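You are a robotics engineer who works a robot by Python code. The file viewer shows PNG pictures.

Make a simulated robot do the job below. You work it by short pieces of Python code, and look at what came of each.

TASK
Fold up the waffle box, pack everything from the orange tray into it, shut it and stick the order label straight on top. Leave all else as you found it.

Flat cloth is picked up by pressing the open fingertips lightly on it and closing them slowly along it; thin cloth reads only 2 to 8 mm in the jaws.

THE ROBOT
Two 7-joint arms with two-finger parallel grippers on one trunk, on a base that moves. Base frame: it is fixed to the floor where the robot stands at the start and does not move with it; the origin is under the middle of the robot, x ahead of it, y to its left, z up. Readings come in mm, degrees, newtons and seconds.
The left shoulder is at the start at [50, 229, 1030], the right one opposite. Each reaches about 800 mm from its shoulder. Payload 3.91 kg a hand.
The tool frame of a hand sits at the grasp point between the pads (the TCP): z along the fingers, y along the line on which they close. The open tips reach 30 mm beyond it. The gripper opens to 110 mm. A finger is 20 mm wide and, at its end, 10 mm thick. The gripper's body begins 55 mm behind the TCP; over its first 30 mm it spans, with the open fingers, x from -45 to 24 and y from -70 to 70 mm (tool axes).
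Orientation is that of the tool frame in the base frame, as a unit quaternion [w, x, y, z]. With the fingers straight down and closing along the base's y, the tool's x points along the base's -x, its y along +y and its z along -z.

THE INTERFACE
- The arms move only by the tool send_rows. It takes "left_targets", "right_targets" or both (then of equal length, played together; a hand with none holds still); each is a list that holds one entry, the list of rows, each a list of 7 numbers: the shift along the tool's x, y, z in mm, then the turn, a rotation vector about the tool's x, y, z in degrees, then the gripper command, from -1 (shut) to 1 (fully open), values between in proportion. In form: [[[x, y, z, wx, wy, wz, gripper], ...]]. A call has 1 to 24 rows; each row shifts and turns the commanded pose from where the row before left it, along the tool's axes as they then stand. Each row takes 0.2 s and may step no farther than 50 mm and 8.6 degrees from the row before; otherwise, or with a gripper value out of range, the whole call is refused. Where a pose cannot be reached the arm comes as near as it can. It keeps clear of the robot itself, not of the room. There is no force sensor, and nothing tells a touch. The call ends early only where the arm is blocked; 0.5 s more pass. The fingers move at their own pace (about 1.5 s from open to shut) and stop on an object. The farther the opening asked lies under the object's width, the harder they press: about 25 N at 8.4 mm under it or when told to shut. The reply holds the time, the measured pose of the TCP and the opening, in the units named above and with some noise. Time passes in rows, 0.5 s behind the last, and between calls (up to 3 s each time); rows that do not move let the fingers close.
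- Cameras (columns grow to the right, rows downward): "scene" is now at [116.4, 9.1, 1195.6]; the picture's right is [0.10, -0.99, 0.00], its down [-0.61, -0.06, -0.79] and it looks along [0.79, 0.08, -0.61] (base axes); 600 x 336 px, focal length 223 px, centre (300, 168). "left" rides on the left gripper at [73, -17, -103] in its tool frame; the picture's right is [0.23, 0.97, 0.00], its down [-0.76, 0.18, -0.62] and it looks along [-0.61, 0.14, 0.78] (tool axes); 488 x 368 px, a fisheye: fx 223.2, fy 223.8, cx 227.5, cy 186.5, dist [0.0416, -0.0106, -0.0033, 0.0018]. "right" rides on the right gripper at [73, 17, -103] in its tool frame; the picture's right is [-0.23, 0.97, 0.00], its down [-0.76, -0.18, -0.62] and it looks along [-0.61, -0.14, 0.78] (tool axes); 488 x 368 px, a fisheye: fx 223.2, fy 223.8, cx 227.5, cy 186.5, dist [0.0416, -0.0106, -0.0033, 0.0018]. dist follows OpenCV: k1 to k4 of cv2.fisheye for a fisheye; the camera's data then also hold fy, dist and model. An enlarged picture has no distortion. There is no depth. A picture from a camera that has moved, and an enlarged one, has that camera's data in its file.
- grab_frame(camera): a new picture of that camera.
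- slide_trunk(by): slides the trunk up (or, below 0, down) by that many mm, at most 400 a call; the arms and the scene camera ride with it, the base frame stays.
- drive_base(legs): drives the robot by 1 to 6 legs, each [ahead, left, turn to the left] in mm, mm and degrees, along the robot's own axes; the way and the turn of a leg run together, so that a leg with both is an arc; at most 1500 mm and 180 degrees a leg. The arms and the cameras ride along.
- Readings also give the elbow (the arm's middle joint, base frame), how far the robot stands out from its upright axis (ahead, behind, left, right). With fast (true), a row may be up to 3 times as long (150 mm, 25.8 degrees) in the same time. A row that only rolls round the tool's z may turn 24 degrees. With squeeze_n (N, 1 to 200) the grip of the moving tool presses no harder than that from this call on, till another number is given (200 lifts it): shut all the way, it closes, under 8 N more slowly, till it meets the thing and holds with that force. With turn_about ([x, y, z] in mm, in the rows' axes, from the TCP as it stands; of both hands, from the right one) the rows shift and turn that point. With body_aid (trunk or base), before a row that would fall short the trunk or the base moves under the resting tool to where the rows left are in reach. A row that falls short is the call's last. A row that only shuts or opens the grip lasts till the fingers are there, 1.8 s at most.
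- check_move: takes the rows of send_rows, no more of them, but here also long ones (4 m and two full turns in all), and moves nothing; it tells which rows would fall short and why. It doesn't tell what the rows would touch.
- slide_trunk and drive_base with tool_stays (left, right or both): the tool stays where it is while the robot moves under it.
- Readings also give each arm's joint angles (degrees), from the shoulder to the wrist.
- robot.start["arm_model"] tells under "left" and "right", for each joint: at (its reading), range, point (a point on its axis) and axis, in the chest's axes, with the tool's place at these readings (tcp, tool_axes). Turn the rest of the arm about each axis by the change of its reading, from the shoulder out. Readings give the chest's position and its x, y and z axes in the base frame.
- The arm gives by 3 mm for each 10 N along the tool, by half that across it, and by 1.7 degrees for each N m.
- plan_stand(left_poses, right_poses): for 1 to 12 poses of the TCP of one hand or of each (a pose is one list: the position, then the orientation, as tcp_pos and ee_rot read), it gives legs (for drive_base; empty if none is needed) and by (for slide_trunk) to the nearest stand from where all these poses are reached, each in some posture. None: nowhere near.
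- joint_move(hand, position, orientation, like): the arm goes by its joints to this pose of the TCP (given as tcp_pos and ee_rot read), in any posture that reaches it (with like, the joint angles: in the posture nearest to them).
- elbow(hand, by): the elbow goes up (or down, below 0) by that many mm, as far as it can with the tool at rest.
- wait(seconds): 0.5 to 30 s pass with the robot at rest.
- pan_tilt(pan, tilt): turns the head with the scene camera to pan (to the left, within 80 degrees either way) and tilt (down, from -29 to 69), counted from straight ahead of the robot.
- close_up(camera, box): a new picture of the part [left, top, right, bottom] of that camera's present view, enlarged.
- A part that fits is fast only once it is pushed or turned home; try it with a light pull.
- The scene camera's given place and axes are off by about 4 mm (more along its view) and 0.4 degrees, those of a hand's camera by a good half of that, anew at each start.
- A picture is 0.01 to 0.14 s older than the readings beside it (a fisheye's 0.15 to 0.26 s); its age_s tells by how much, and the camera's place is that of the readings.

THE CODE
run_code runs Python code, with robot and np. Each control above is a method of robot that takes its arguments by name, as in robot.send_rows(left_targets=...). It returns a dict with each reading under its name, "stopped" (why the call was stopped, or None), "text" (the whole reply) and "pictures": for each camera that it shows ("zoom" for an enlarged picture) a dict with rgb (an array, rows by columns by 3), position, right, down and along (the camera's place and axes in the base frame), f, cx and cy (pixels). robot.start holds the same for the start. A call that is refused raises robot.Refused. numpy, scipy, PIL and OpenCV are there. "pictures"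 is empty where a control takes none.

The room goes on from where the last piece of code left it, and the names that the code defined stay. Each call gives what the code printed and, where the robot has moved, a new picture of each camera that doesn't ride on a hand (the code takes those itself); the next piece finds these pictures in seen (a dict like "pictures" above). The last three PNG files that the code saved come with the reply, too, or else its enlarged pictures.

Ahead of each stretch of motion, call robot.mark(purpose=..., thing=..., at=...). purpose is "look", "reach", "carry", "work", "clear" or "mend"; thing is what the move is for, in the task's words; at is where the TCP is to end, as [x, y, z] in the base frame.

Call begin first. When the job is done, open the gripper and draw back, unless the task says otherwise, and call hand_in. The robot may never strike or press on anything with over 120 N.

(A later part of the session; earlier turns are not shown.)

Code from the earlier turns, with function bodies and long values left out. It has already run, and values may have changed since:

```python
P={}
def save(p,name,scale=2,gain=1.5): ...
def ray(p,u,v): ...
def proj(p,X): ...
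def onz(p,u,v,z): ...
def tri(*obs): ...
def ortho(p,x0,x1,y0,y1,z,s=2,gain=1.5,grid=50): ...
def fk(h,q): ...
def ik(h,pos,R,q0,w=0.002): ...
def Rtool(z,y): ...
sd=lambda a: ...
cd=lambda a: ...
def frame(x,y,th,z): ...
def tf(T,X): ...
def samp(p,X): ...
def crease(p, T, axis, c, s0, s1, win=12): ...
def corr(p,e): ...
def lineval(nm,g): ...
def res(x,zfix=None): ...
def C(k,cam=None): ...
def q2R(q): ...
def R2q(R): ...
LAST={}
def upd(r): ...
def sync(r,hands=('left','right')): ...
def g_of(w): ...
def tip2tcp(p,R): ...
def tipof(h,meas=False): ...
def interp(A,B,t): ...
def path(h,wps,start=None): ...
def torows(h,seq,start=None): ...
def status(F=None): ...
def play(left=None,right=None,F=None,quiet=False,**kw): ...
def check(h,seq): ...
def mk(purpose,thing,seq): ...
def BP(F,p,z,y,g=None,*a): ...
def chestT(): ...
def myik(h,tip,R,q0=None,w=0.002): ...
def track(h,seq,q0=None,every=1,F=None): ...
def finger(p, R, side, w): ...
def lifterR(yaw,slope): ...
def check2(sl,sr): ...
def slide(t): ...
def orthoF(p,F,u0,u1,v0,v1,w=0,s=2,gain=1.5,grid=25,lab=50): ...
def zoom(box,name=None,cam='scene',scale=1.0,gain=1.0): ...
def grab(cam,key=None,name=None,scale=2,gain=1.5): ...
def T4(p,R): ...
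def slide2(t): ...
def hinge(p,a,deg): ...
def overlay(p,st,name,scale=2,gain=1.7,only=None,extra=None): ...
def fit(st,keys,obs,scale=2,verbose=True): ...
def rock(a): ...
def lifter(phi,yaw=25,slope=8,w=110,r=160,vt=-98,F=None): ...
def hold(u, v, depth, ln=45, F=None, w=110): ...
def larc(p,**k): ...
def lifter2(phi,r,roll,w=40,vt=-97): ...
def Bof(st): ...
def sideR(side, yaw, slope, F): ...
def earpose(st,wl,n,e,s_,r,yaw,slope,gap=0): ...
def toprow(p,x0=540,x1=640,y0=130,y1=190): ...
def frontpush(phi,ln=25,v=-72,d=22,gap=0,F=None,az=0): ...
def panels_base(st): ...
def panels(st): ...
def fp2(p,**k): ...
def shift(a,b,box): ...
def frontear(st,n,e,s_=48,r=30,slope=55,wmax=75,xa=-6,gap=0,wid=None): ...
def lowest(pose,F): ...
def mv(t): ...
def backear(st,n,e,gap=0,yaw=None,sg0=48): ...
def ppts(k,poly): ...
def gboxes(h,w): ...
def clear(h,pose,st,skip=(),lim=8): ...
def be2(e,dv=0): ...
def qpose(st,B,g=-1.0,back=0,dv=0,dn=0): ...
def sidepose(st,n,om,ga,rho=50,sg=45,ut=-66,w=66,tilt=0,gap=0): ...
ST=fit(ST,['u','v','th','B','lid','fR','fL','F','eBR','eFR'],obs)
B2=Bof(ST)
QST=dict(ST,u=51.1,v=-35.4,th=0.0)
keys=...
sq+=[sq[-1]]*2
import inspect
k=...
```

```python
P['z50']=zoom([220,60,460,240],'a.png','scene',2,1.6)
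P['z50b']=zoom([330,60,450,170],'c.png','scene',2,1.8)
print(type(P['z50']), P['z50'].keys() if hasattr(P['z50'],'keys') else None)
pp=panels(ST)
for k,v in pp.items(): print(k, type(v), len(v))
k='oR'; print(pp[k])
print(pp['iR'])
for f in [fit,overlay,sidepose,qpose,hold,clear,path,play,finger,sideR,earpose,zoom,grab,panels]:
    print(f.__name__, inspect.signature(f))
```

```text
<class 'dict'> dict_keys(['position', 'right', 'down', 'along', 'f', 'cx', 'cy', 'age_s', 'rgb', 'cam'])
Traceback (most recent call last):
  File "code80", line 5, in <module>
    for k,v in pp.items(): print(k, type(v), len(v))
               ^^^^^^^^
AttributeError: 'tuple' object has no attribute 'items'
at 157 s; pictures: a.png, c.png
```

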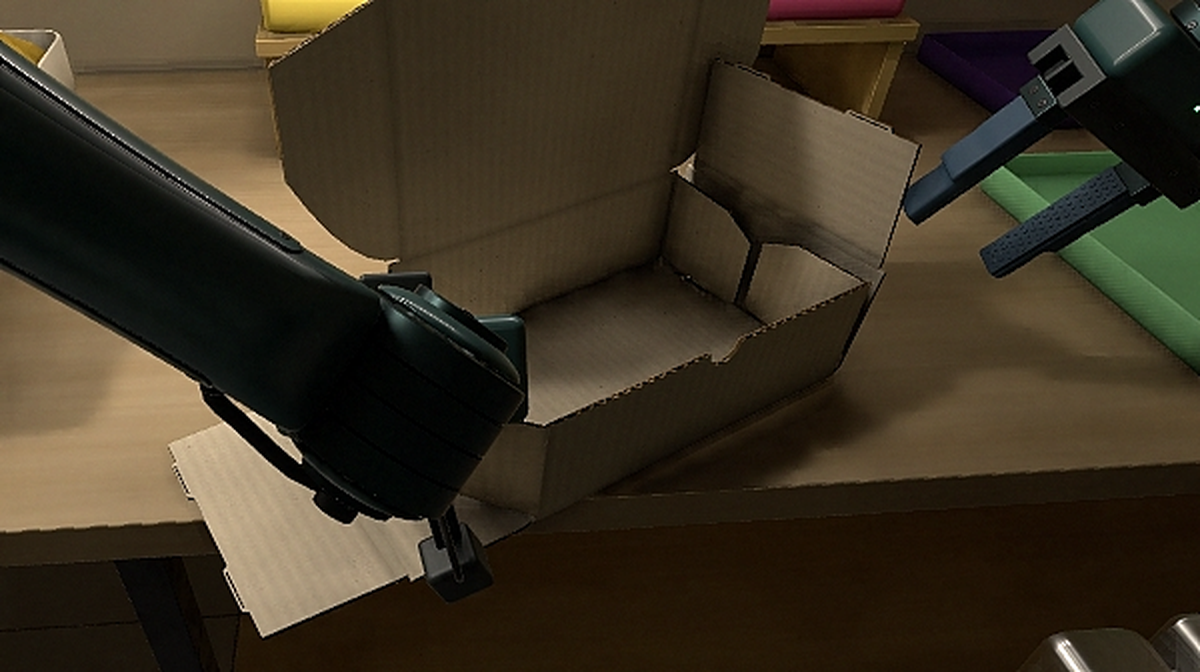

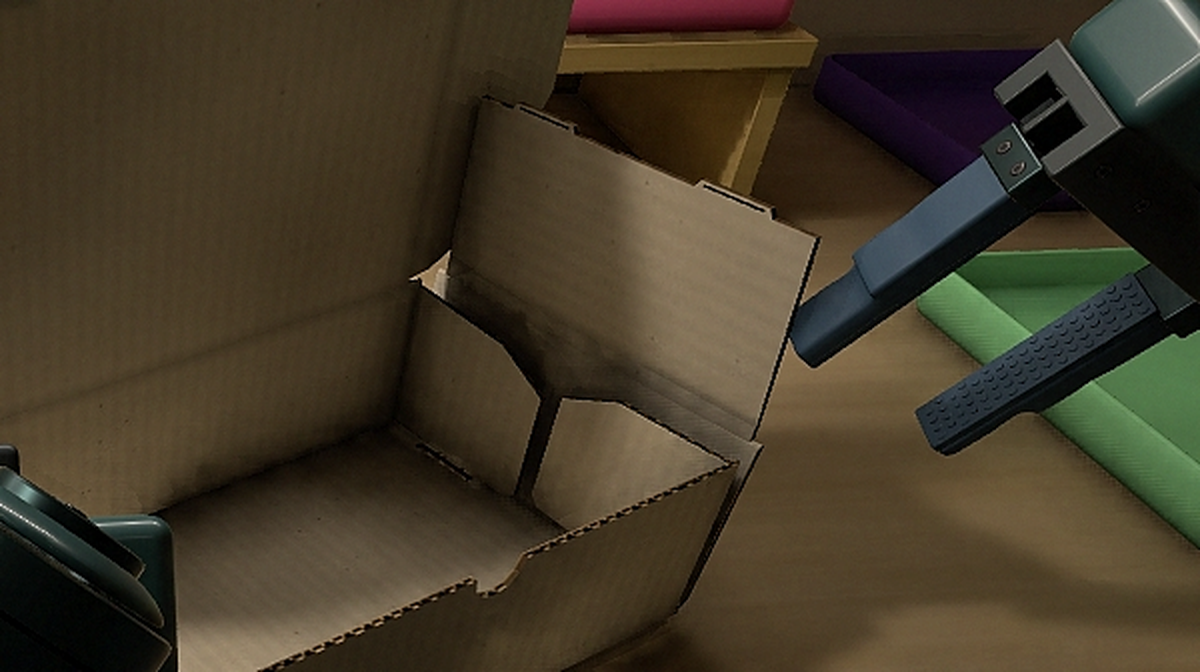

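```python
pp=panels(ST)
print(len(pp), [type(x) for x in pp])
for x in pp:
    if isinstance(x,dict):
        for k,v in x.items():
            a=np.array(v)
            if a.shape!=(4,4): print(k, np.round(a,1).tolist())
            else: print(k,'T4')
```

```text
2 [<class 'dict'>, <class 'dict'>]
base T4
F T4
B T4
lid T4
tuck T4
eFL T4
eBL T4
fL T4
oL T4
sL T4
iL T4
slotL-1 T4
slotL1 T4
eFR T4
eBR T4
fR T4
oR T4
sR T4
iR T4
slotR-1 T4
slotR1 T4
base [[-81.4, -118.2], [-81.4, 118.2], [81.4, 118.2], [81.4, -118.2]]
F [[-81.4, -115.3], [-154.0, -115.3], [-154.0, -10.0], [-147.0, -7.0], [-144.0, 0.0], [-147.0, 7.0], [-154.0, 10.0], [-154.0, 115.3], [-81.4, 115.3]]
B [[81.4, -115.0], [154.0, -115.0], [154.0, 115.0], [81.4, 115.0]]
lid [[154.2, -107.0], [313.0, -107.0], [313.0, 107.0], [154.2, 107.0]]
tuck [[313, -103], [364, -101], [376, -96], [381, -87], [381, 87], [376, 96], [364, 101], [313, 103]]
eFL [[-85.0, 115.0], [-152.0, 115.0], [-149.0, 167.0], [-137.0, 191.5], [-87.0, 191.5], [-85.0, 189.0]]
eBL [[85.0, 115.0], [152.0, 115.0], [149.0, 167.0], [137.0, 191.5], [87.0, 191.5], [85.0, 189.0]]
fL [[157.5, 107.0], [159.0, 120.0], [167.0, 132.0], [190.0, 151.0], [225.0, 170.5], [287.0, 170.5], [307.0, 107.0]]
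oL [[-82.0, 118.2], [-82.0, 191.8], [82.0, 191.8], [82.0, 118.2]]
sL [[-78.5, 191.8], [-78.5, 198.4], [78.5, 198.4], [78.5, 191.8]]
iL [[-78.5, 198.4], [-76.0, 269.0], [-59.0, 269.0], [-57.0, 272.5], [-29.0, 272.5], [-27.0, 269.0], [27.0, 269.0], [29.0, 272.5], [57.0, 272.5], [59.0, 269.0], [76.0, 269.0], [78.5, 198.4]]
slotL-1 [[-26.0, 109.3], [-60.0, 109.3], [-60.0, 114.0], [-26.0, 114.0]]
slotL1 [[26.0, 109.3], [60.0, 109.3], [60.0, 114.0], [26.0, 114.0]]
eFR [[-85.0, -115.0], [-152.0, -115.0], [-149.0, -167.0], [-137.0, -191.5], [-87.0, -191.5], [-85.0, -189.0]]
eBR [[85.0, -115.0], [152.0, -115.0], [149.0, -167.0], [137.0, -191.5], [87.0, -191.5], [85.0, -189.0]]
fR [[157.5, -107.0], [159.0, -120.0], [167.0, -132.0], [190.0, -151.0], [225.0, -170.5], [287.0, -170.5], [307.0, -107.0]]
oR [[-82.0, -118.2], [-82.0, -191.8], [82.0, -191.8], [82.0, -118.2]]
sR [[-78.5, -191.8], [-78.5, -198.4], [78.5, -198.4], [78.5, -191.8]]
iR [[-78.5, -198.4], [-76.0, -269.0], [-59.0, -269.0], [-57.0, -272.5], [-29.0, -272.5], [-27.0, -269.0], [27.0, -269.0], [29.0, -272.5], [57.0, -272.5], [59.0, -269.0], [76.0, -269.0], [78.5, -198.4]]
slotR-1 [[-26.0, -109.3], [-60.0, -109.3], [-60.0, -114.0], [-26.0, -114.0]]
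slotR1 [[26.0, -109.3], [60.0, -109.3], [60.0, -114.0], [26.0, -114.0]]
at 157 s; pictures: none, as the robot has not moved
```

```python
S1=dict(ST); S1.update(th=28,u=110,v=-10,oR=78,iR=0,eBL=65,eFL=100)
obs=[('z50','iL',(-76,269),(263,637)),('z50','iL',(76,269),(168,445)),('z50','oL',(-82,191.8),(416,580)),
('z50','F',(-154,115.3),(546,427)),('z50b','F',(-154,-115.3),(738,463)),('z50b','F',(-154,-10),(524,553)),('z50b','F',(-154,10),(474,579)),
('z50b','oR',(-82,-191.8),(761,446)),('z50b','iR',(-76,-269),(819,238)),('z50b','iR',(76,-269),(484,97)),
('z50b','base',(-81.4,-118.2),(680,606)),('z50b','B',(154,-115),(411,277)),('z50','fL',(287,170.5),(269,68)),('z50','fL',(225,170.5),(285,180)),
('z50','B',(154,115),(389,262)),('z50','base',(-81.4,118.2),(533,520)),
('z50b','eFR',(-137,-191.5),(561,398)),('z50b','eBR',(137,-191.5),(539,398)),('z50b','eBR',(149,-167),(502,343)),('z50b','eFR',(-149,-167),(621,403))]
S1=fit(S1,['u','v','th','F','B','lid','oR','iR','eFR','eBR','w','pitch','roll'],obs)
print(S1)
overlay('z50',S1,'a.png',gain=1.6); overlay('r65',S1,'b.png',gain=1.3); overlay('l65',S1,'c.png',gain=1.3)
```

```text
{'u': 111.2, 'v': -61.1, 'th': 26.4, 'F': 86.0, 'B': 90.3, 'lid': 1.3, 'oR': 78.3, 'iR': 14.3, 'eFR': 91.1, 'eBR': 89.1, 'w': 2.9, 'pitch': 0.0, 'roll': -1.0} res [1.5 1.  2.2 1.2 0.6 1.6 0.9 0.6 0.2 0.2 1.5 3.8 2.4 1.8 2.2 1.1 0.4 2.3 1.3 0.6]
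{'u': 111.2, 'v': -61.1, 'th': 26.4, 'tilt': 0, 'B': 90.3, 'lid': 1.3, 'fR': 3, 'tuck': 0, 'F': 86.0, 'pitch': 0.0, 'roll': -1.0, 'w': 2.9, 'eFL': 100, 'eFR': 91.1, 'eBR': 89.1, 'eBL': 65, 'fL': 0, 'oR': 78.3, 'iR': 14.3}
at 157 s; pictures: a.png, b.png, c.png
```

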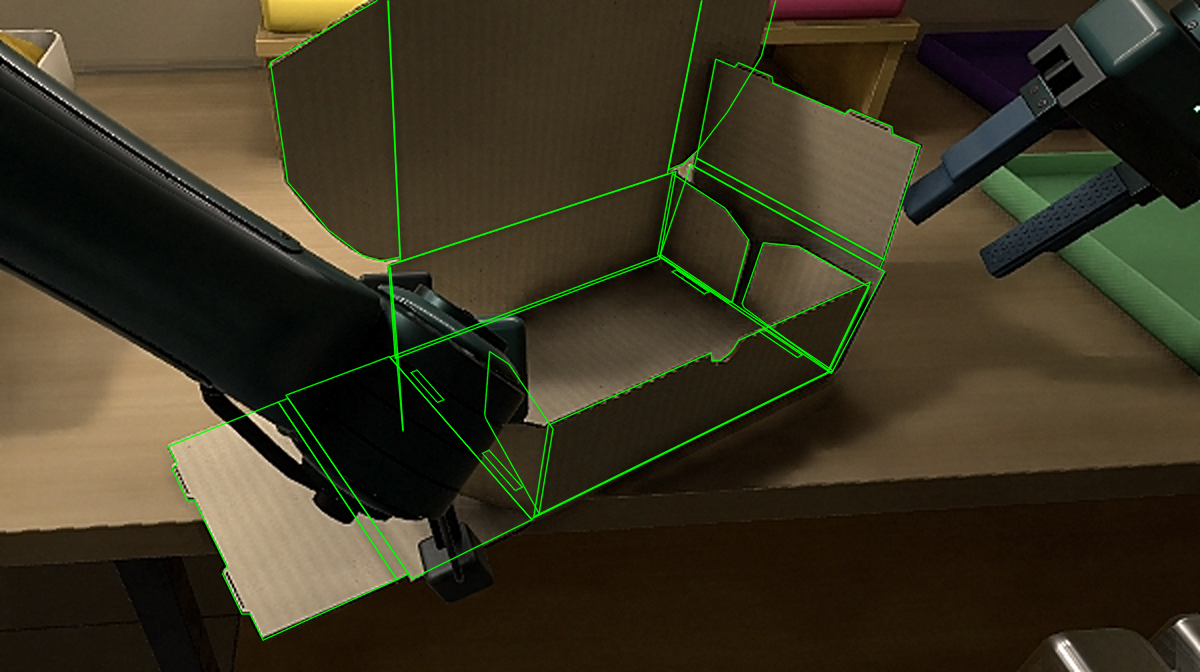

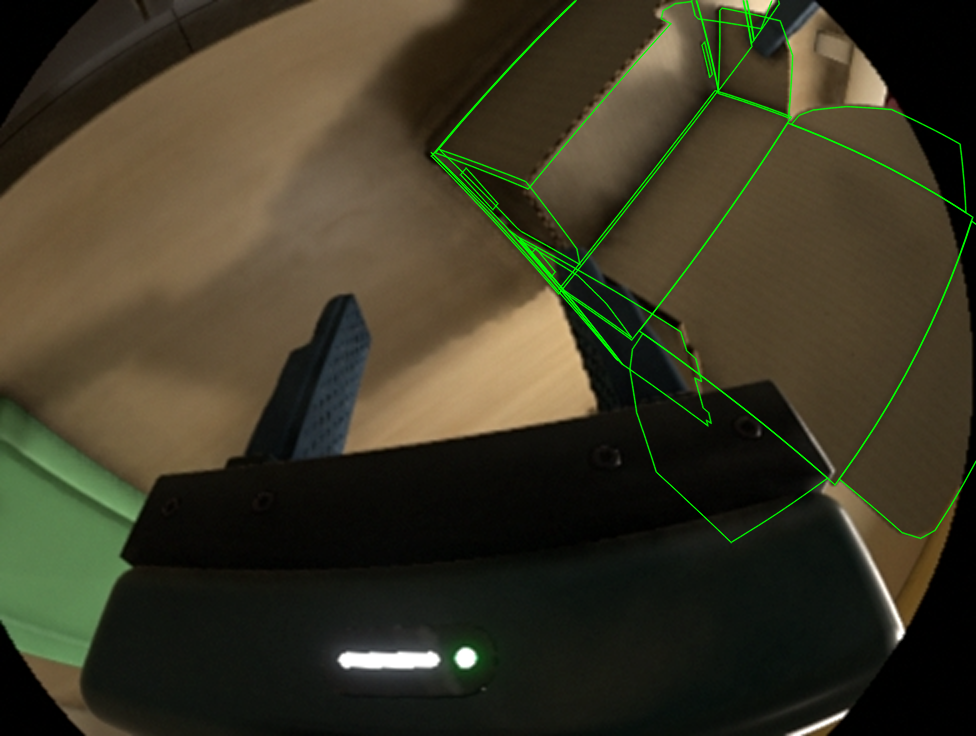

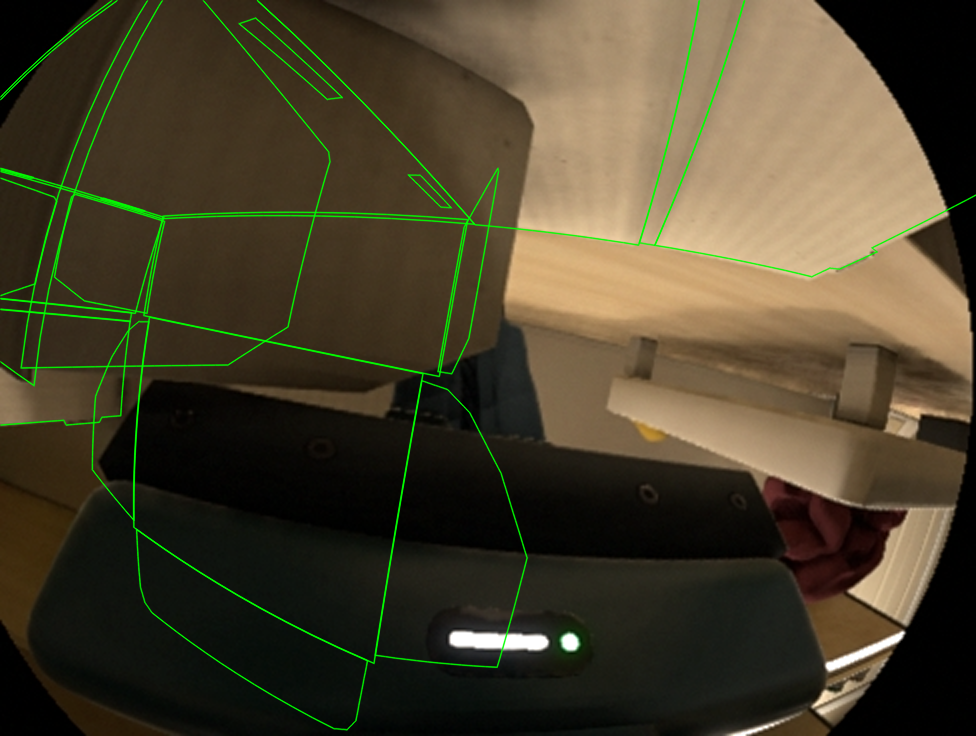

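```python
B3=Bof(S1)
status(B3)
p,R=tipof('right',True)[:2] if isinstance(tipof('right',True),tuple) else (None,None)
print(p,R)
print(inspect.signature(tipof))
Ts,Os=panels(S1)
for side in (1,-1):
    f=finger(p,R,side,65.9)
    print(side, np.round(np.array(f),1) if not isinstance(f,tuple) else f)
print(np.round(np.linalg.inv(B3)[:3,:3]@R,2))
a=sidepose(ST,'R',65,0,rho=50,sg=45,ut=48,w=66,tilt=31); print(a)
import dis
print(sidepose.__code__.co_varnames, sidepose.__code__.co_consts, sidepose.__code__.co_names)
```

```text
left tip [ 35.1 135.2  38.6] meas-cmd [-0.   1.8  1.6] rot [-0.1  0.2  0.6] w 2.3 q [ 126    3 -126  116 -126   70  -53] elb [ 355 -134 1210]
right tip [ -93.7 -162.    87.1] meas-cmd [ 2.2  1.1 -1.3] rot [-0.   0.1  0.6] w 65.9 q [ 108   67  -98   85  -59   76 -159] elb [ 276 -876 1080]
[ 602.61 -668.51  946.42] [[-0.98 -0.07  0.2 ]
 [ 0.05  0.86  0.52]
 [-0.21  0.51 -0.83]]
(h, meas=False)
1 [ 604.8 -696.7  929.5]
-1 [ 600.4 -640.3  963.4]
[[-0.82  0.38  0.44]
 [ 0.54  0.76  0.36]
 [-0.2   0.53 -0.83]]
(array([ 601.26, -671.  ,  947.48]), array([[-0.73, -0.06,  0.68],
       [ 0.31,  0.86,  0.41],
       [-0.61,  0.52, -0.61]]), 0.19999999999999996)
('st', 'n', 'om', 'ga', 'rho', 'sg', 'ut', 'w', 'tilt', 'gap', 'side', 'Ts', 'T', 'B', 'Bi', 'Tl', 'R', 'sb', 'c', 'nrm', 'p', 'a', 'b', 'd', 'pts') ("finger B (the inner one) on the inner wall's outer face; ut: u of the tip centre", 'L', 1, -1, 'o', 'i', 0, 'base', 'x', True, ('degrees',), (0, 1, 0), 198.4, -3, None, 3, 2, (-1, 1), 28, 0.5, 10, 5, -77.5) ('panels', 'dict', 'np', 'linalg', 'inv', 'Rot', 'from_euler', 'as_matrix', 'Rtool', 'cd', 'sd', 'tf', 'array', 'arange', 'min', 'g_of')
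at 157 s; pictures: none, as the robot has not moved
```

```python
from scipy.spatial.transform import Rotation as Rot
def Rroll(n,tilt,sg=90,yaw=0):
    s=1 if n=='L' else -1     # outward sign of v
    R0=Rtool(np.array([cd(sg),0,-sd(sg)]),np.array([0,1.,0]))
    return Rot.from_euler('z',yaw,degrees=True).as_matrix()@Rot.from_euler('x',-s*tilt,degrees=True).as_matrix()@R0
def rollpose(st,n,om,ga,rho=50,ub=0,w=66,tilt=15,sg=90,yaw=0,gap=0,dw=0):
    s=1 if n=='L' else -1
    q=dict(st); q['o'+n]=om; q['i'+n]=ga
    Ts,_=panels(q); Tb=Ts['base']; Tl=np.linalg.inv(Tb)@Ts['i'+n]
    R=Rroll(n,tilt,sg,yaw)
    sb=-s     # finger B on the +y side for the right wall
    c=tf(Tl,np.array([0,s*(198.4+rho),-3.])); nrm=-Tl[:3,2]
    fb=R@np.array([0,sb*(w/2+5),0])
    p=c-fb; p[0]=ub-fb[0]
    pts=np.array([p+R@np.array([a,sb*(w/2+b),0]) for a in np.linspace(-10,10,21) for b in (0,5,10)])
    pts=pts[pts[:,0]>-77.5]
    d=((pts-c)@nrm).min()
    p=p+nrm*(gap-d)+np.array([0,0,dw])
    return (tf(Tb,p),Tb[:3,:3]@R,g_of(w))
Ts,_=panels(S1); Tb=Ts['base']
print(np.round(Tb-Bof(S1),2))
p,R=tipof('right')
Rb=Tb[:3,:3].T@R
from scipy.optimize import least_squares
r=least_squares(lambda x:(Rroll('R',*x)-Rb).ravel(),[30,80,-26]); print(r.x,r.cost)
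fb=p+R@np.array([0,38,0]); print('B tip centre box',tf(np.linalg.inv(Tb),fb),' on panel',tf(np.linalg.inv(Ts['iR']),fb))
a=rollpose(S1,'R',78.3,14.3,rho=33,ub=-81,tilt=r.x[0],sg=r.x[1],yaw=r.x[2]); print(a[0]-p)
```

```text
[[0. 0. 0. 0.]
 [0. 0. 0. 0.]
 [0. 0. 0. 0.]
 [0. 0. 0. 0.]]
[ 31.89  76.53 -26.98] 9.743813748994555e-14
B tip centre box [ -81.3  -134.34  108.43]  on panel [ -81.3  -229.62   -3.61]
[ 1.18 -1.41  1.9 ]
at 157 s; pictures: none, as the robot has not moved
```

```python
S1b=dict(S1); 
K=[(84,16,38,-79,27,78,-20),(90,20,45,-76,22,80,-12),(90,32,49,-74,18,82,-5),(90,45,50,-73,16,84,0)]
wps=[rollpose(S1b,'R',om,ga,rho,ub,66,t,sg,y)+(10,5) for om,ga,rho,ub,t,sg,y in K]
sq=path('right',wps); print(len(sq)); print(check('right',sq))
print(track('right',sq,every=3))
```

```text
9
right every row is in reach
None
0 0.0 [ 109   65  -98   84  -60   79 -161] elb [-233 -424  232] wr [  53 -349  288]
3 0.0 [ 111   58  -98   80  -61   86 -167] elb [-206 -406  247] wr [  74 -319  310]
6 0.0 [ 100   52  -80   76  -71   99 -171] elb [-171 -384  226] wr [  94 -282  324]
8 3.1 [  84   44  -52   76  -88  114 -171] elb [-140 -356  171] wr [ 101 -259  323]
[  83.66   43.73  -51.85   76.13  -88.02  114.   -171.  ]
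at 157 s; pictures: scene
```

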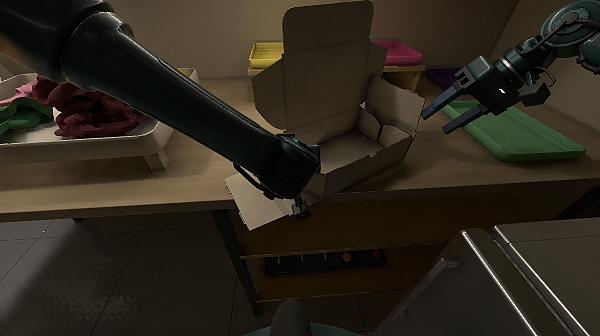

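```python
am=robot.start['arm_model']['right']
print([ (k,v) for k,v in am.items() if k!='joints'][:1] if isinstance(am,dict) else '')
try:
    for j in am['joints']: print(j['range'])
except Exception as e: print(am)
def yawst(st,th):
    # same box swung about the left back ear hinge
    q=dict(st); pv=np.array([81.4,115.])
    def rot(t): return np.array([[cd(t),-sd(t)],[sd(t),cd(t)]])
    hp=np.array([st['u'],st['v']])+rot(st['th'])@pv
    c=hp-rot(th)@pv; q.update(u=c[0],v=c[1],th=th); return q
def rollkeys(th1,sg):
    return [(26.4,84,16,38,-79,66,27,76,-22),(26.4-(26.4-th1)*.2,90,20,45,-76,66,22,sg,-16),(26.4-(26.4-th1)*.5,90,32,49,-74,66,18,sg,-10),(26.4-(26.4-th1)*.8,90,50,50,-73,66,16,sg,-4),(th1,90,78,50,-72,66,12,sg,0),
      (th1,90,80,50,-10,66,12,sg,0),(th1,90,100,48,-10,58,14,sg,0),(th1,90,135,45,-10,42,10,sg,0),(th1,90,160,45,-10,24,5,sg,0),(th1,90,180,45,-10,10,0,sg,0)]
for th1,sg in [(26.4,84),(26.4,70),(10,80),(10,70)]:
    wps=[rollpose(yawst(S1,th),'R',om,ga,rho,ub,w,t,s,y)+(15,6) for th,om,ga,rho,ub,w,t,s,y in rollkeys(th1,sg)]
    s_=path('right',wps); print(th1,sg,len(s_)); track('right',s_,every=4)
```

```text
[('at', [120.85, 30.9, -78.45, 90.6, -60.57, 115.16, -110.82])]
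{'at': [120.85, 30.9, -78.45, 90.6, -60.57, 115.16, -110.82], 'range': [[-66.0, 170.0], [-23.0, 147.0], [-147.0, 147.0], [2.0, 144.0], [-164.0, 164.0], [-115.0, 115.0], [-172.0, 172.0]], 'point': [[50.0, -164.6, 0.0], [50.0, -229.0, 0.0], [118.5, -276.8, 40.9], [285.0, -371.4, 145.0], [330.6, -300.2, 194.7], [396.2, -127.7, 281.5], [396.2, -127.6, 226.5]], 'axis': [[0.0, -1.0, 0.0], [0.5127, 0.0, -0.8585], [0.7367, -0.5135, 0.44], [-0.5906, -0.1718, 0.7884], [0.3216, 0.846, 0.4253], [-0.9348, 0.3552, 0.0003], [-0.0002, 0.0002, -1.0]], 'slides': [False, False, False, False, False, False, False], 'tcp': [396.2, -127.6, 91.5], 'tool_axes': [[-1.0, -0.0002, 0.0002], [-0.0002, 1.0, 0.0002], [-0.0002, 0.0002, -1.0]]}
26.4 84 22
0 0.0 [ 109   66  -98   86  -61   78 -160] elb [-238 -427  230] wr [  47 -348  287]
4 0.0 [ 112   55  -99   77  -61   91 -166] elb [-193 -395  254] wr [  87 -305  318]
8 0.0 [ 107   50  -92   78  -67   95 -171] elb [-171 -379  248] wr [  94 -258  319]
12 0.0 [  95   44  -76   77  -80  101 -171] elb [-140 -356  209] wr [ 112 -220  301]
16 7.9 [  88   36  -64   69  -90  104 -171] elb [-114 -322  182] wr [ 139 -202  291]
20 2.6 [  91   39  -78   74  -90   95 -171] elb [-120 -332  193] wr [ 134 -183  255]
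21 0.0 [  91   39  -80   75  -94   95 -171] elb [-120 -331  195] wr [ 131 -175  251]
26.4 70 21
0 0.0 [ 109   66  -98   86  -61   78 -160] elb [-238 -427  230] wr [  47 -348  287]
4 0.0 [ 113   63  -98   91  -67   78 -162] elb [-229 -421  243] wr [  38 -302  311]
8 0.0 [ 111   60  -98   94  -69   78 -169] elb [-213 -411  245] wr [  44 -265  299]
12 0.0 [ 109   53  -99   88  -71   76 -171] elb [-181 -387  249] wr [  75 -236  290]
16 0.0 [ 100   49  -90   82  -74   77 -171] elb [-160 -374  224] wr [  98 -227  272]
20 0.0 [ 100   49  -95   89  -89   73 -166] elb [-159 -374  222] wr [  84 -198  239]
10 80 23
0 0.0 [ 109   66  -98   86  -61   78 -160] elb [-238 -427  230] wr [  47 -348  287]
4 0.0 [ 115   62  -99   92  -65   86 -155] elb [-225 -416  250] wr [  38 -288  320]
8 0.0 [ 117   63  -99  103  -67   85 -147] elb [-231 -419  253] wr [   4 -243  317]
12 0.0 [ 116   59 -101  107  -72   83 -142] elb [-216 -410  257] wr [   1 -207  299]
16 0.0 [ 113   52 -101   95  -71   82 -147] elb [-183 -385  262] wr [  50 -198  299]
20 0.0 [ 110   52 -103   98  -76   78 -145] elb [-180 -385  252] wr [  49 -190  262]
22 0.0 [ 111   49 -107  100  -84   80 -142] elb [-171 -376  258] wr [  44 -167  249]
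10 70 23
0 0.0 [ 109   66  -98   86  -61   78 -160] elb [-238 -427  230] wr [  47 -348  287]
4 0.0 [ 115   68  -98  101  -70   77 -151] elb [-253 -433  238] wr [   1 -290  311]
8 0.0 [ 117   69  -98  112  -74   77 -143] elb [-258 -434  241] wr [ -33 -247  308]
12 0.0 [ 116   65 -100  116  -79   75 -138] elb [-241 -426  245] wr [ -36 -212  290]
16 0.0 [ 113   58 -100  105  -79   74 -141] elb [-207 -405  253] wr [  13 -203  291]
20 0.0 [ 110   58 -103  107  -84   70 -139] elb [-203 -405  243] wr [  12 -194  252]
22 0.0 [ 111   55 -106  109  -93   73 -136] elb [-193 -397  248] wr [   8 -173  239]
at 157 s; pictures: none, as the robot has not moved
```

```python
K=[(84,16,38,-79,27,74,-21),(90,20,45,-76,22,72,-14),(90,32,49,-74,18,70,-8),(90,45,50,-73,16,70,-3)]
wps=[rollpose(S1,'R',om,ga,rho,ub,66,t,sg,y)+(10,5) for om,ga,rho,ub,t,sg,y in K]
sq=path('right',wps); print(len(sq))
mk('work','waffle box right inner wall',sq); play(right=sq+[sq[-1]],F=B3)
P['z51']=zoom([260,40,460,220],'a.png','scene',2,1.7)
grab('right','r51','b.png',2,1.4)
```

```text
8
left tip [ 35.  136.   37.8] meas-cmd [-0.1  2.6  0.8] rot [-0.4  0.5  0.9] w 2.3 q [ 127    4 -126  116 -125   69  -53] elb [ 351 -134 1206]
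right tip [ -72.5 -120.8  107.6] meas-cmd [ 2.4 -0.   0.6] rot [-0.2  0.2  0.6] w 65.1 q [ 112   59  -96   89  -67   82 -171] elb [ 306 -851 1095]
at 159 s; pictures: scene, a.png, b.png
```

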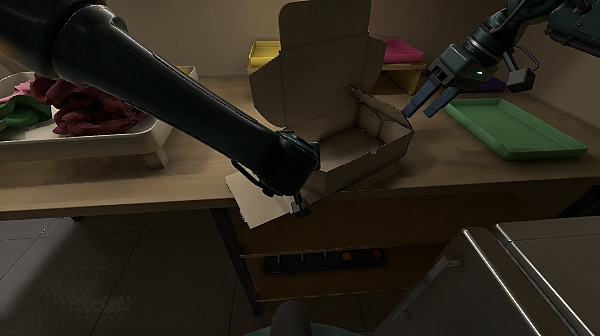

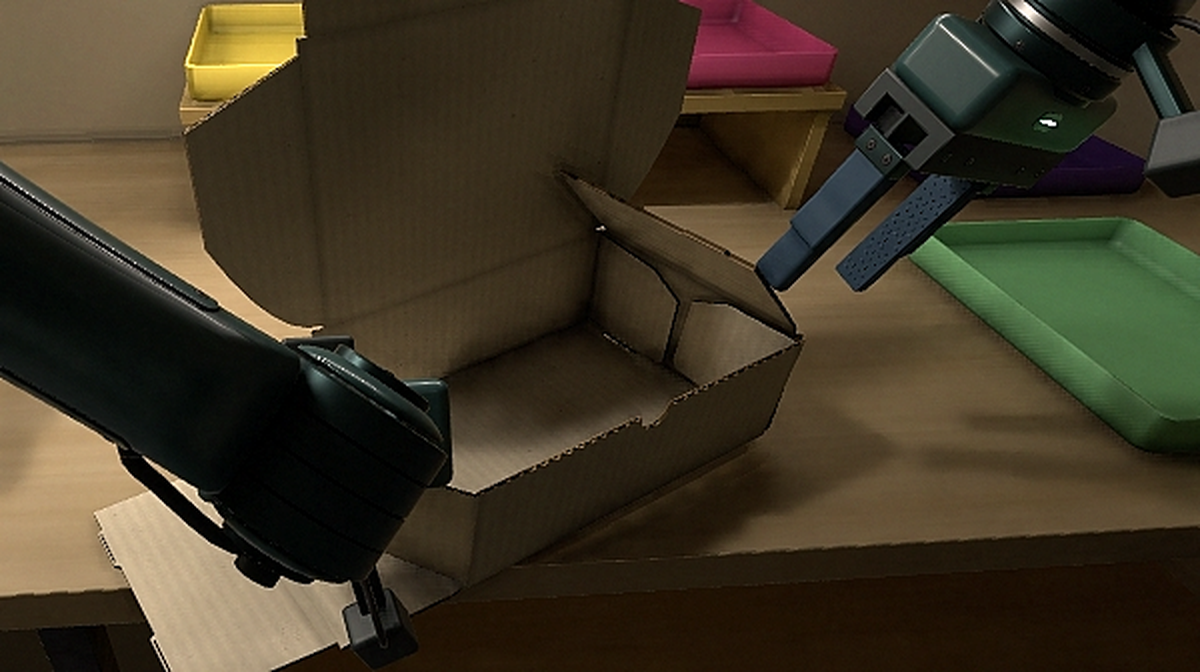

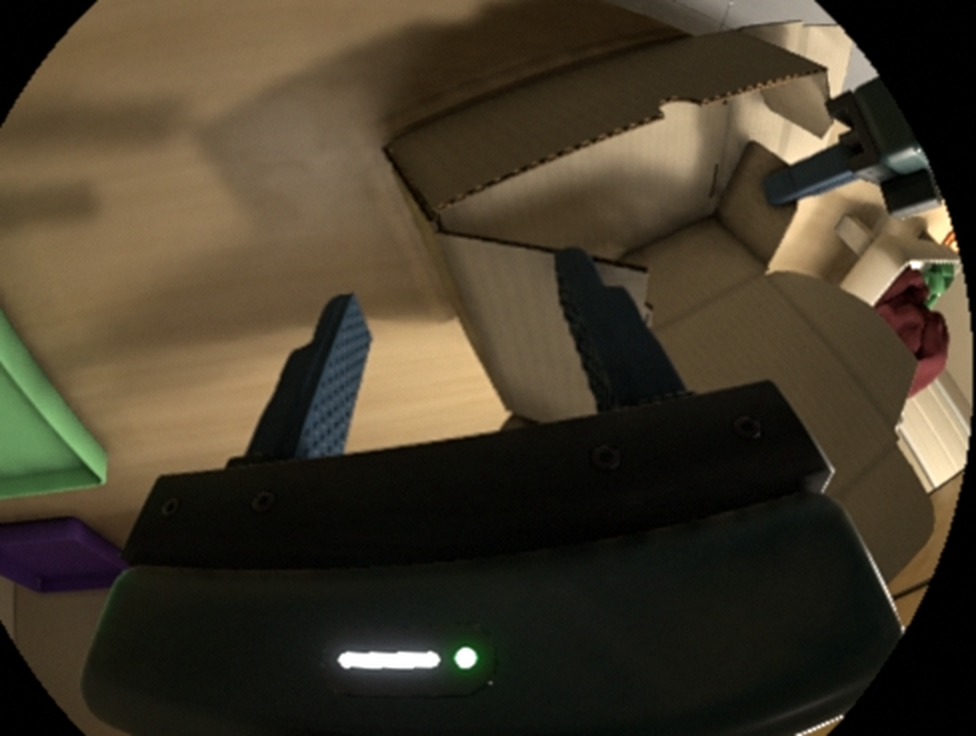

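```python
S2=dict(S1); S2.update(oR=90,iR=45)
obs=[('z51','iL',(76,269),(94,515)),('z51','F',(-154,115.3),(476,494)),('z51','F',(-154,-115.3),(800,338)),('z51','F',(-154,-10),(672,402)),('z51','F',(-154,10),(637,419)),
('z51','base',(-81.4,-118.2),(769,430)),('z51','B',(154,-115),(600,229)),('z51','fL',(287,170.5),(185,132)),('z51','fL',(225,170.5),(205,247)),('z51','iR',(76,-269),(560,170)),
('z51','base',(-81.4,118.2),(462,590)),('z51','eFR',(-137,-191.5),(692,302)),('z51','eBR',(137,-191.5),(679,302)),
('r51','iR',(-76,-269),(648,268)),('r51','iR',(-78.5,-198.4),(440,230)),('r51','base',(-81.4,-118.2),(386,150)),('r51','F',(-154,115.3),(826,69)),('r51','F',(-154,-10),(662,116)),('r51','B',(154,115),(767,271))]
S2=fit(S2,['u','v','th','F','B','lid','oR','iR','eFR','eBR','w','pitch','roll'],obs)
overlay('z51',S2,'a.png',gain=1.7); overlay('r51',S2,'b.png',gain=1.4)
def fingB(st,h='right',n='R'):
    Ts,_=panels(st); p,R=tipof(h,True); w=LAST[h+'_opening'] if False else None
    return Ts,p,R
Ts,_=panels(S2); p,R=tipof('right',True); fb=p+R@np.array([0,37.5,0]); print('B tip centre box',tf(np.linalg.inv(Ts['base']),fb),' on panel',tf(np.linalg.inv(Ts['iR']),fb))
```

```text
{'u': 112.9, 'v': -63.0, 'th': 26.7, 'F': 85.9, 'B': 90.1, 'lid': -1.2, 'oR': 89.5, 'iR': 45.5, 'eFR': 91.6, 'eBR': 89.1, 'w': 5.0, 'pitch': 0.8, 'roll': -2.6} res [3.2 0.9 2.5 2.3 1.9 2.8 2.6 1.7 1.9 1.5 1.4 0.4 2.1 1.1 3.2 0.5 2.5 2.2 1.8]
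B tip centre box [-70.43 -85.1  114.47]  on panel [ -70.43 -246.13   -5.05]
at 159 s; pictures: a.png, b.png
```

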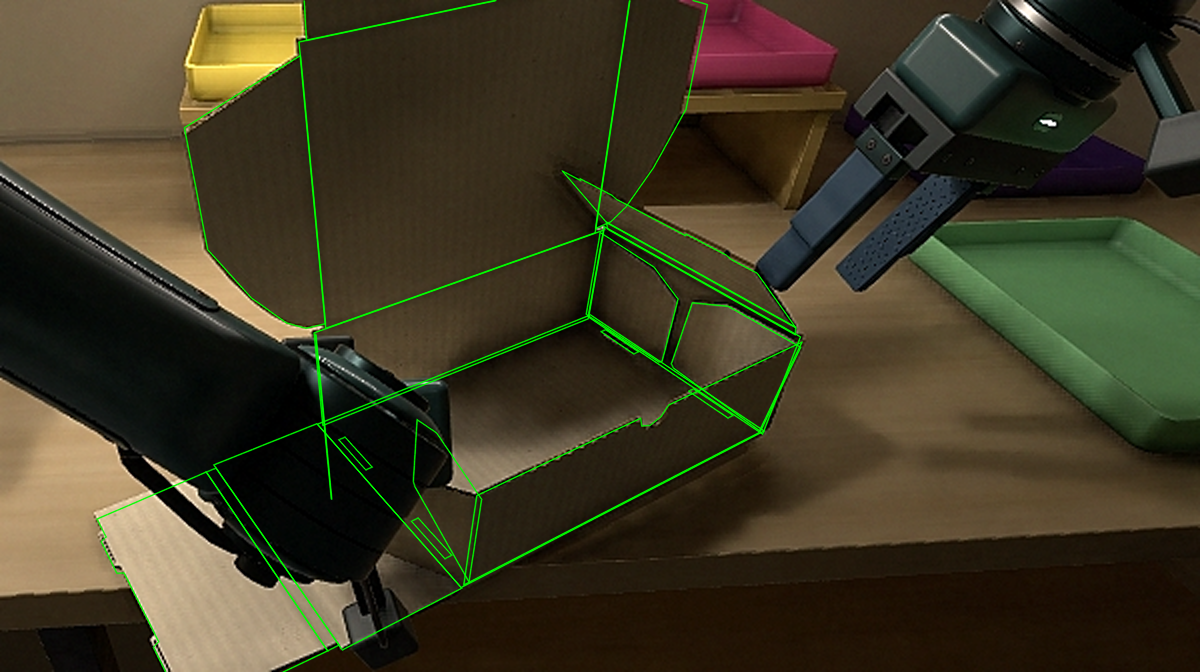

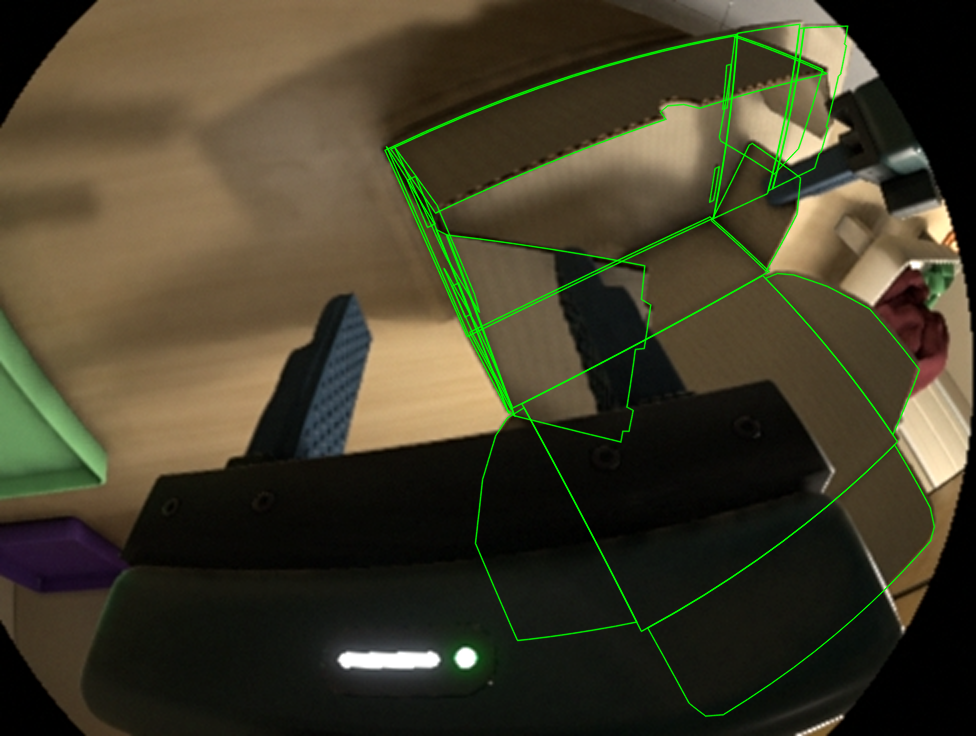

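```python
S3=dict(S2); S3.update(w=0,roll=0,pitch=0,u=112,v=-62.5)
def mix(a,b,t): return {k:a[k]+(b[k]-a[k])*t for k in a}
K=[(.3,90,56,49,-71,15,70,-3),(.7,90,68,50,-70,14,70,-2),(1,90,82,50,-68,13,70,-1),(1,90,85,50,-40,13,68,-1)]
wps=[rollpose(mix(S2,S3,m),'R',om,ga,rho,ub,66,t,sg,y)+(10,5) for m,om,ga,rho,ub,t,sg,y in K]
sq=path('right',wps); print(len(sq)); check('right',sq)
B3=Bof(S3)
mk('work','waffle box right inner wall',sq); play(right=sq+[sq[-1]],F=B3)
P['z52']=zoom([260,40,460,220],'a.png','scene',2,1.7)
grab('right','r52','b.png',2,1.4)
S3.update(oR=90,iR=85)
overlay('z52',S3,'a.png',gain=1.7); overlay('r52',S3,'c.png',gain=1.4)
```

```text
8
right every row is in reach
left tip [ 34.5 136.4  39.6] meas-cmd [-1.3  0.9  2. ] rot [0.3 0.4 0.3] w 2.6 q [ 127    4 -126  116 -124   69  -54] elb [ 349 -135 1205]
right tip [ -39.1 -100.3   79.3] meas-cmd [1.6 1.2 0.6] rot [0.2 0.3 0.3] w 66.1 q [ 109   54  -98   88  -70   74 -171] elb [ 327 -838 1087]
at 161 s; pictures: scene, b.png, a.png, c.png
```

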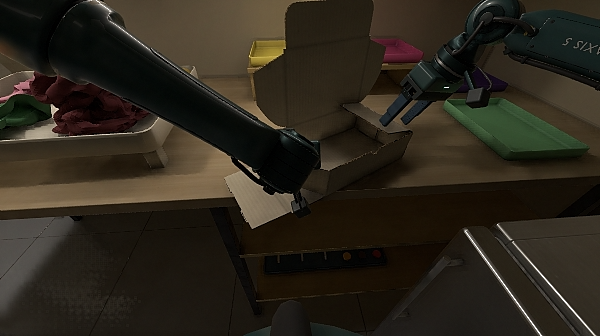

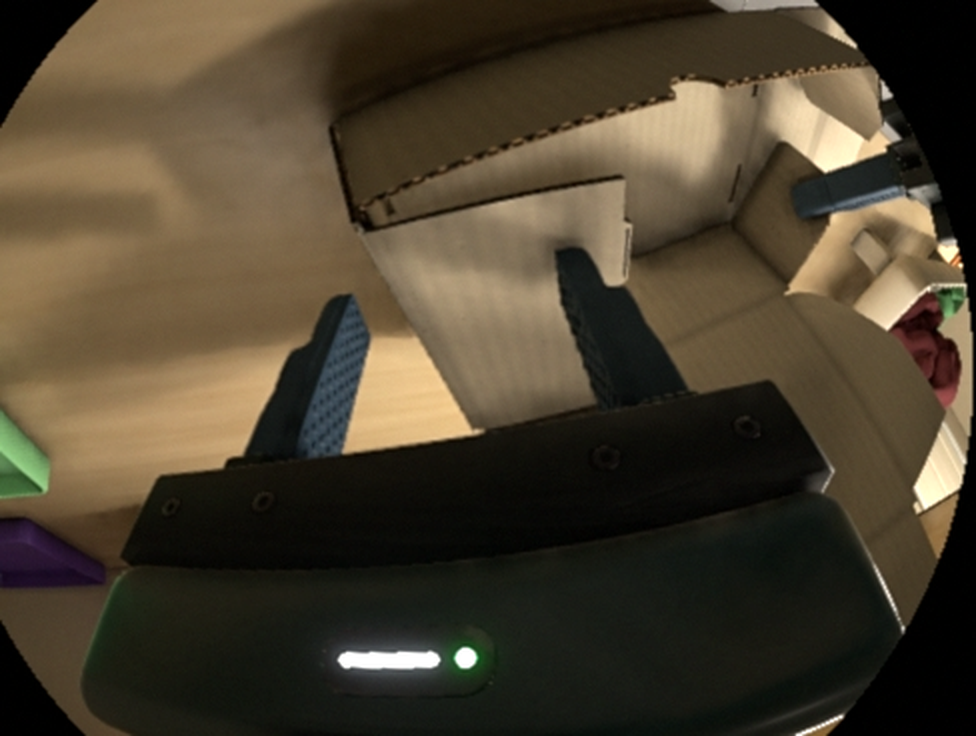

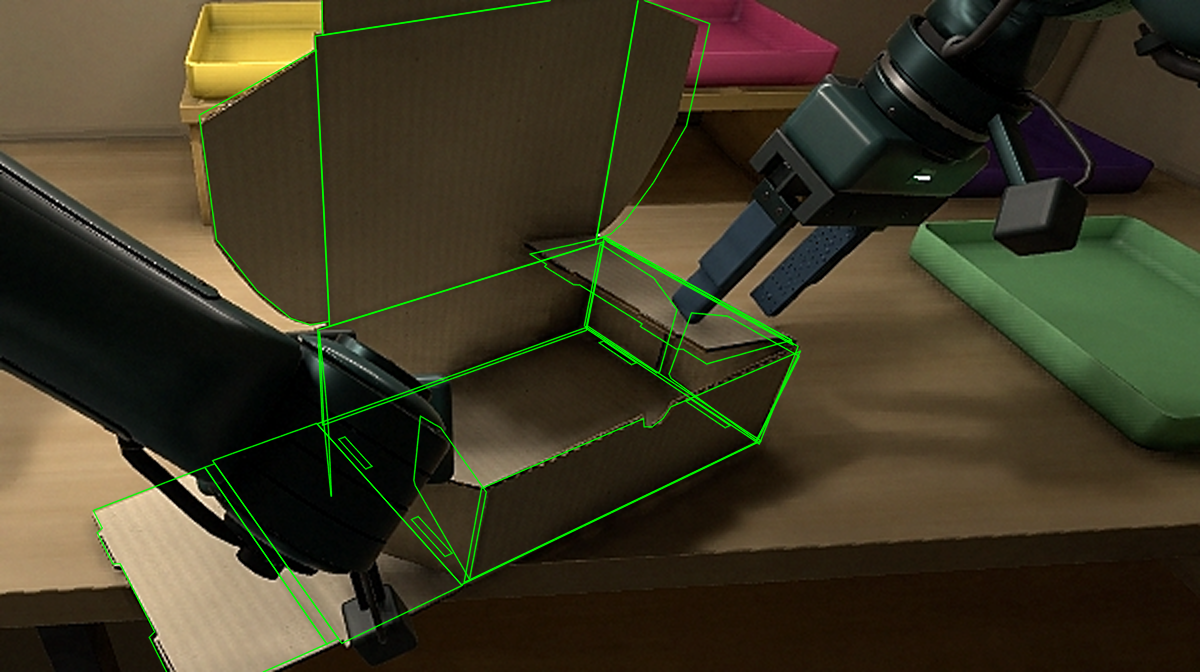

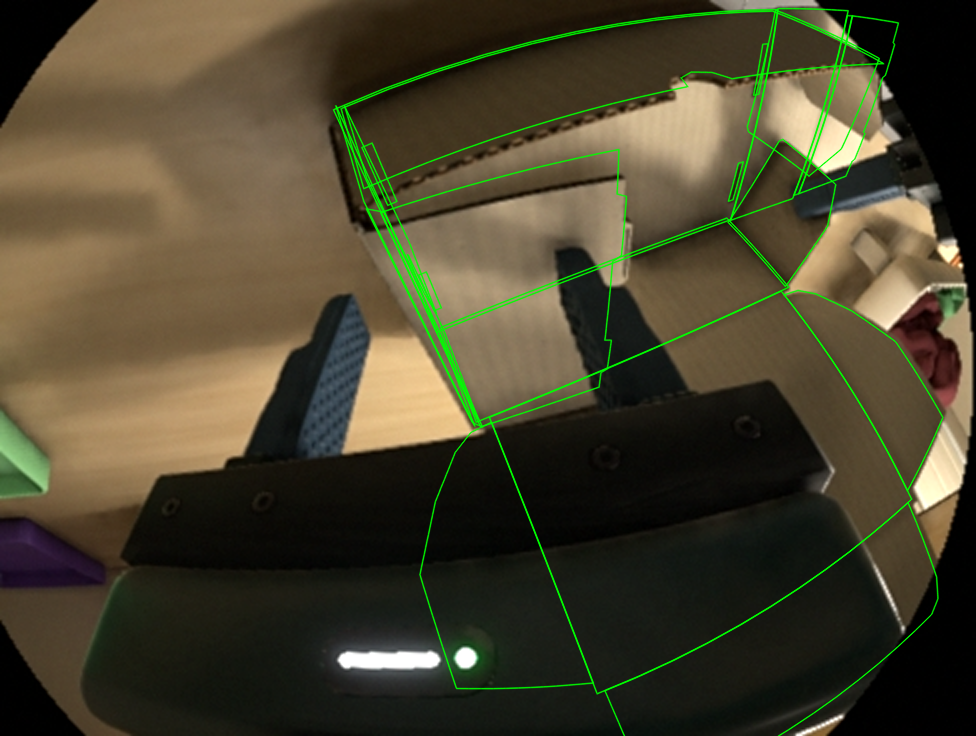

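```python
obs=[('z52','iL',(76,269),(94,512)),('z52','F',(-154,115.3),(483,489)),('z52','iR',(-76,-269),(705,350)),('z52','iR',(76,-269),(524,246)),
('z52','fL',(287,170.5),(200,120)),('z52','fL',(225,170.5),(215,241)),('z52','B',(154,115),(316,328)),('z52','oL',(-82,191.8),(346,644)),('z52','lid',(313,107),(314,36)),
('r52','iR',(-76,-269),(624,177)),('r52','iR',(-78.5,-198.4),(368,230)),('r52','base',(-81.4,-118.2),(334,128)),('r52','F',(-154,-10),(672,96)),('r52','B',(154,115),(788,292)),('r52','F',(-154,-115.3),(360,208)),('r52','oR',(82,-191.8),(474,429)),('r52','oR',(-82,-191.8),(355,224))]
S4=fit(S3,['u','v','th','F','B','lid','oR','iR','w','pitch','roll'],obs)
overlay('z52',S4,'a.png',gain=1.7); overlay('r52',S4,'b.png',gain=1.4)
Ts,_=panels(S4); p,R=tipof('right',True); fb=p+R@np.array([0,38,0]); print('B tip centre box',tf(np.linalg.inv(Ts['base']),fb),' on panel',tf(np.linalg.inv(Ts['iR']),fb))
P['z52b']=zoom([335,85,425,165],'c.png','scene',2,2.0)
```

```text
{'u': 117.3, 'v': -61.4, 'th': 28.0, 'F': 85.3, 'B': 88.5, 'lid': 1.4, 'oR': 89.6, 'iR': 80.8, 'w': -1.5, 'pitch': 0.4, 'roll': 0.0} res [0.4 1.3 0.9 2.3 1.  0.3 1.1 1.1 1.  3.3 2.5 0.6 1.  1.8 0.4 1.4 1.7]
B tip centre box [-44.56 -60.87  89.78]  on panel [ -44.56 -253.36   -5.01]
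at 161 s; pictures: a.png, b.png, c.png
```

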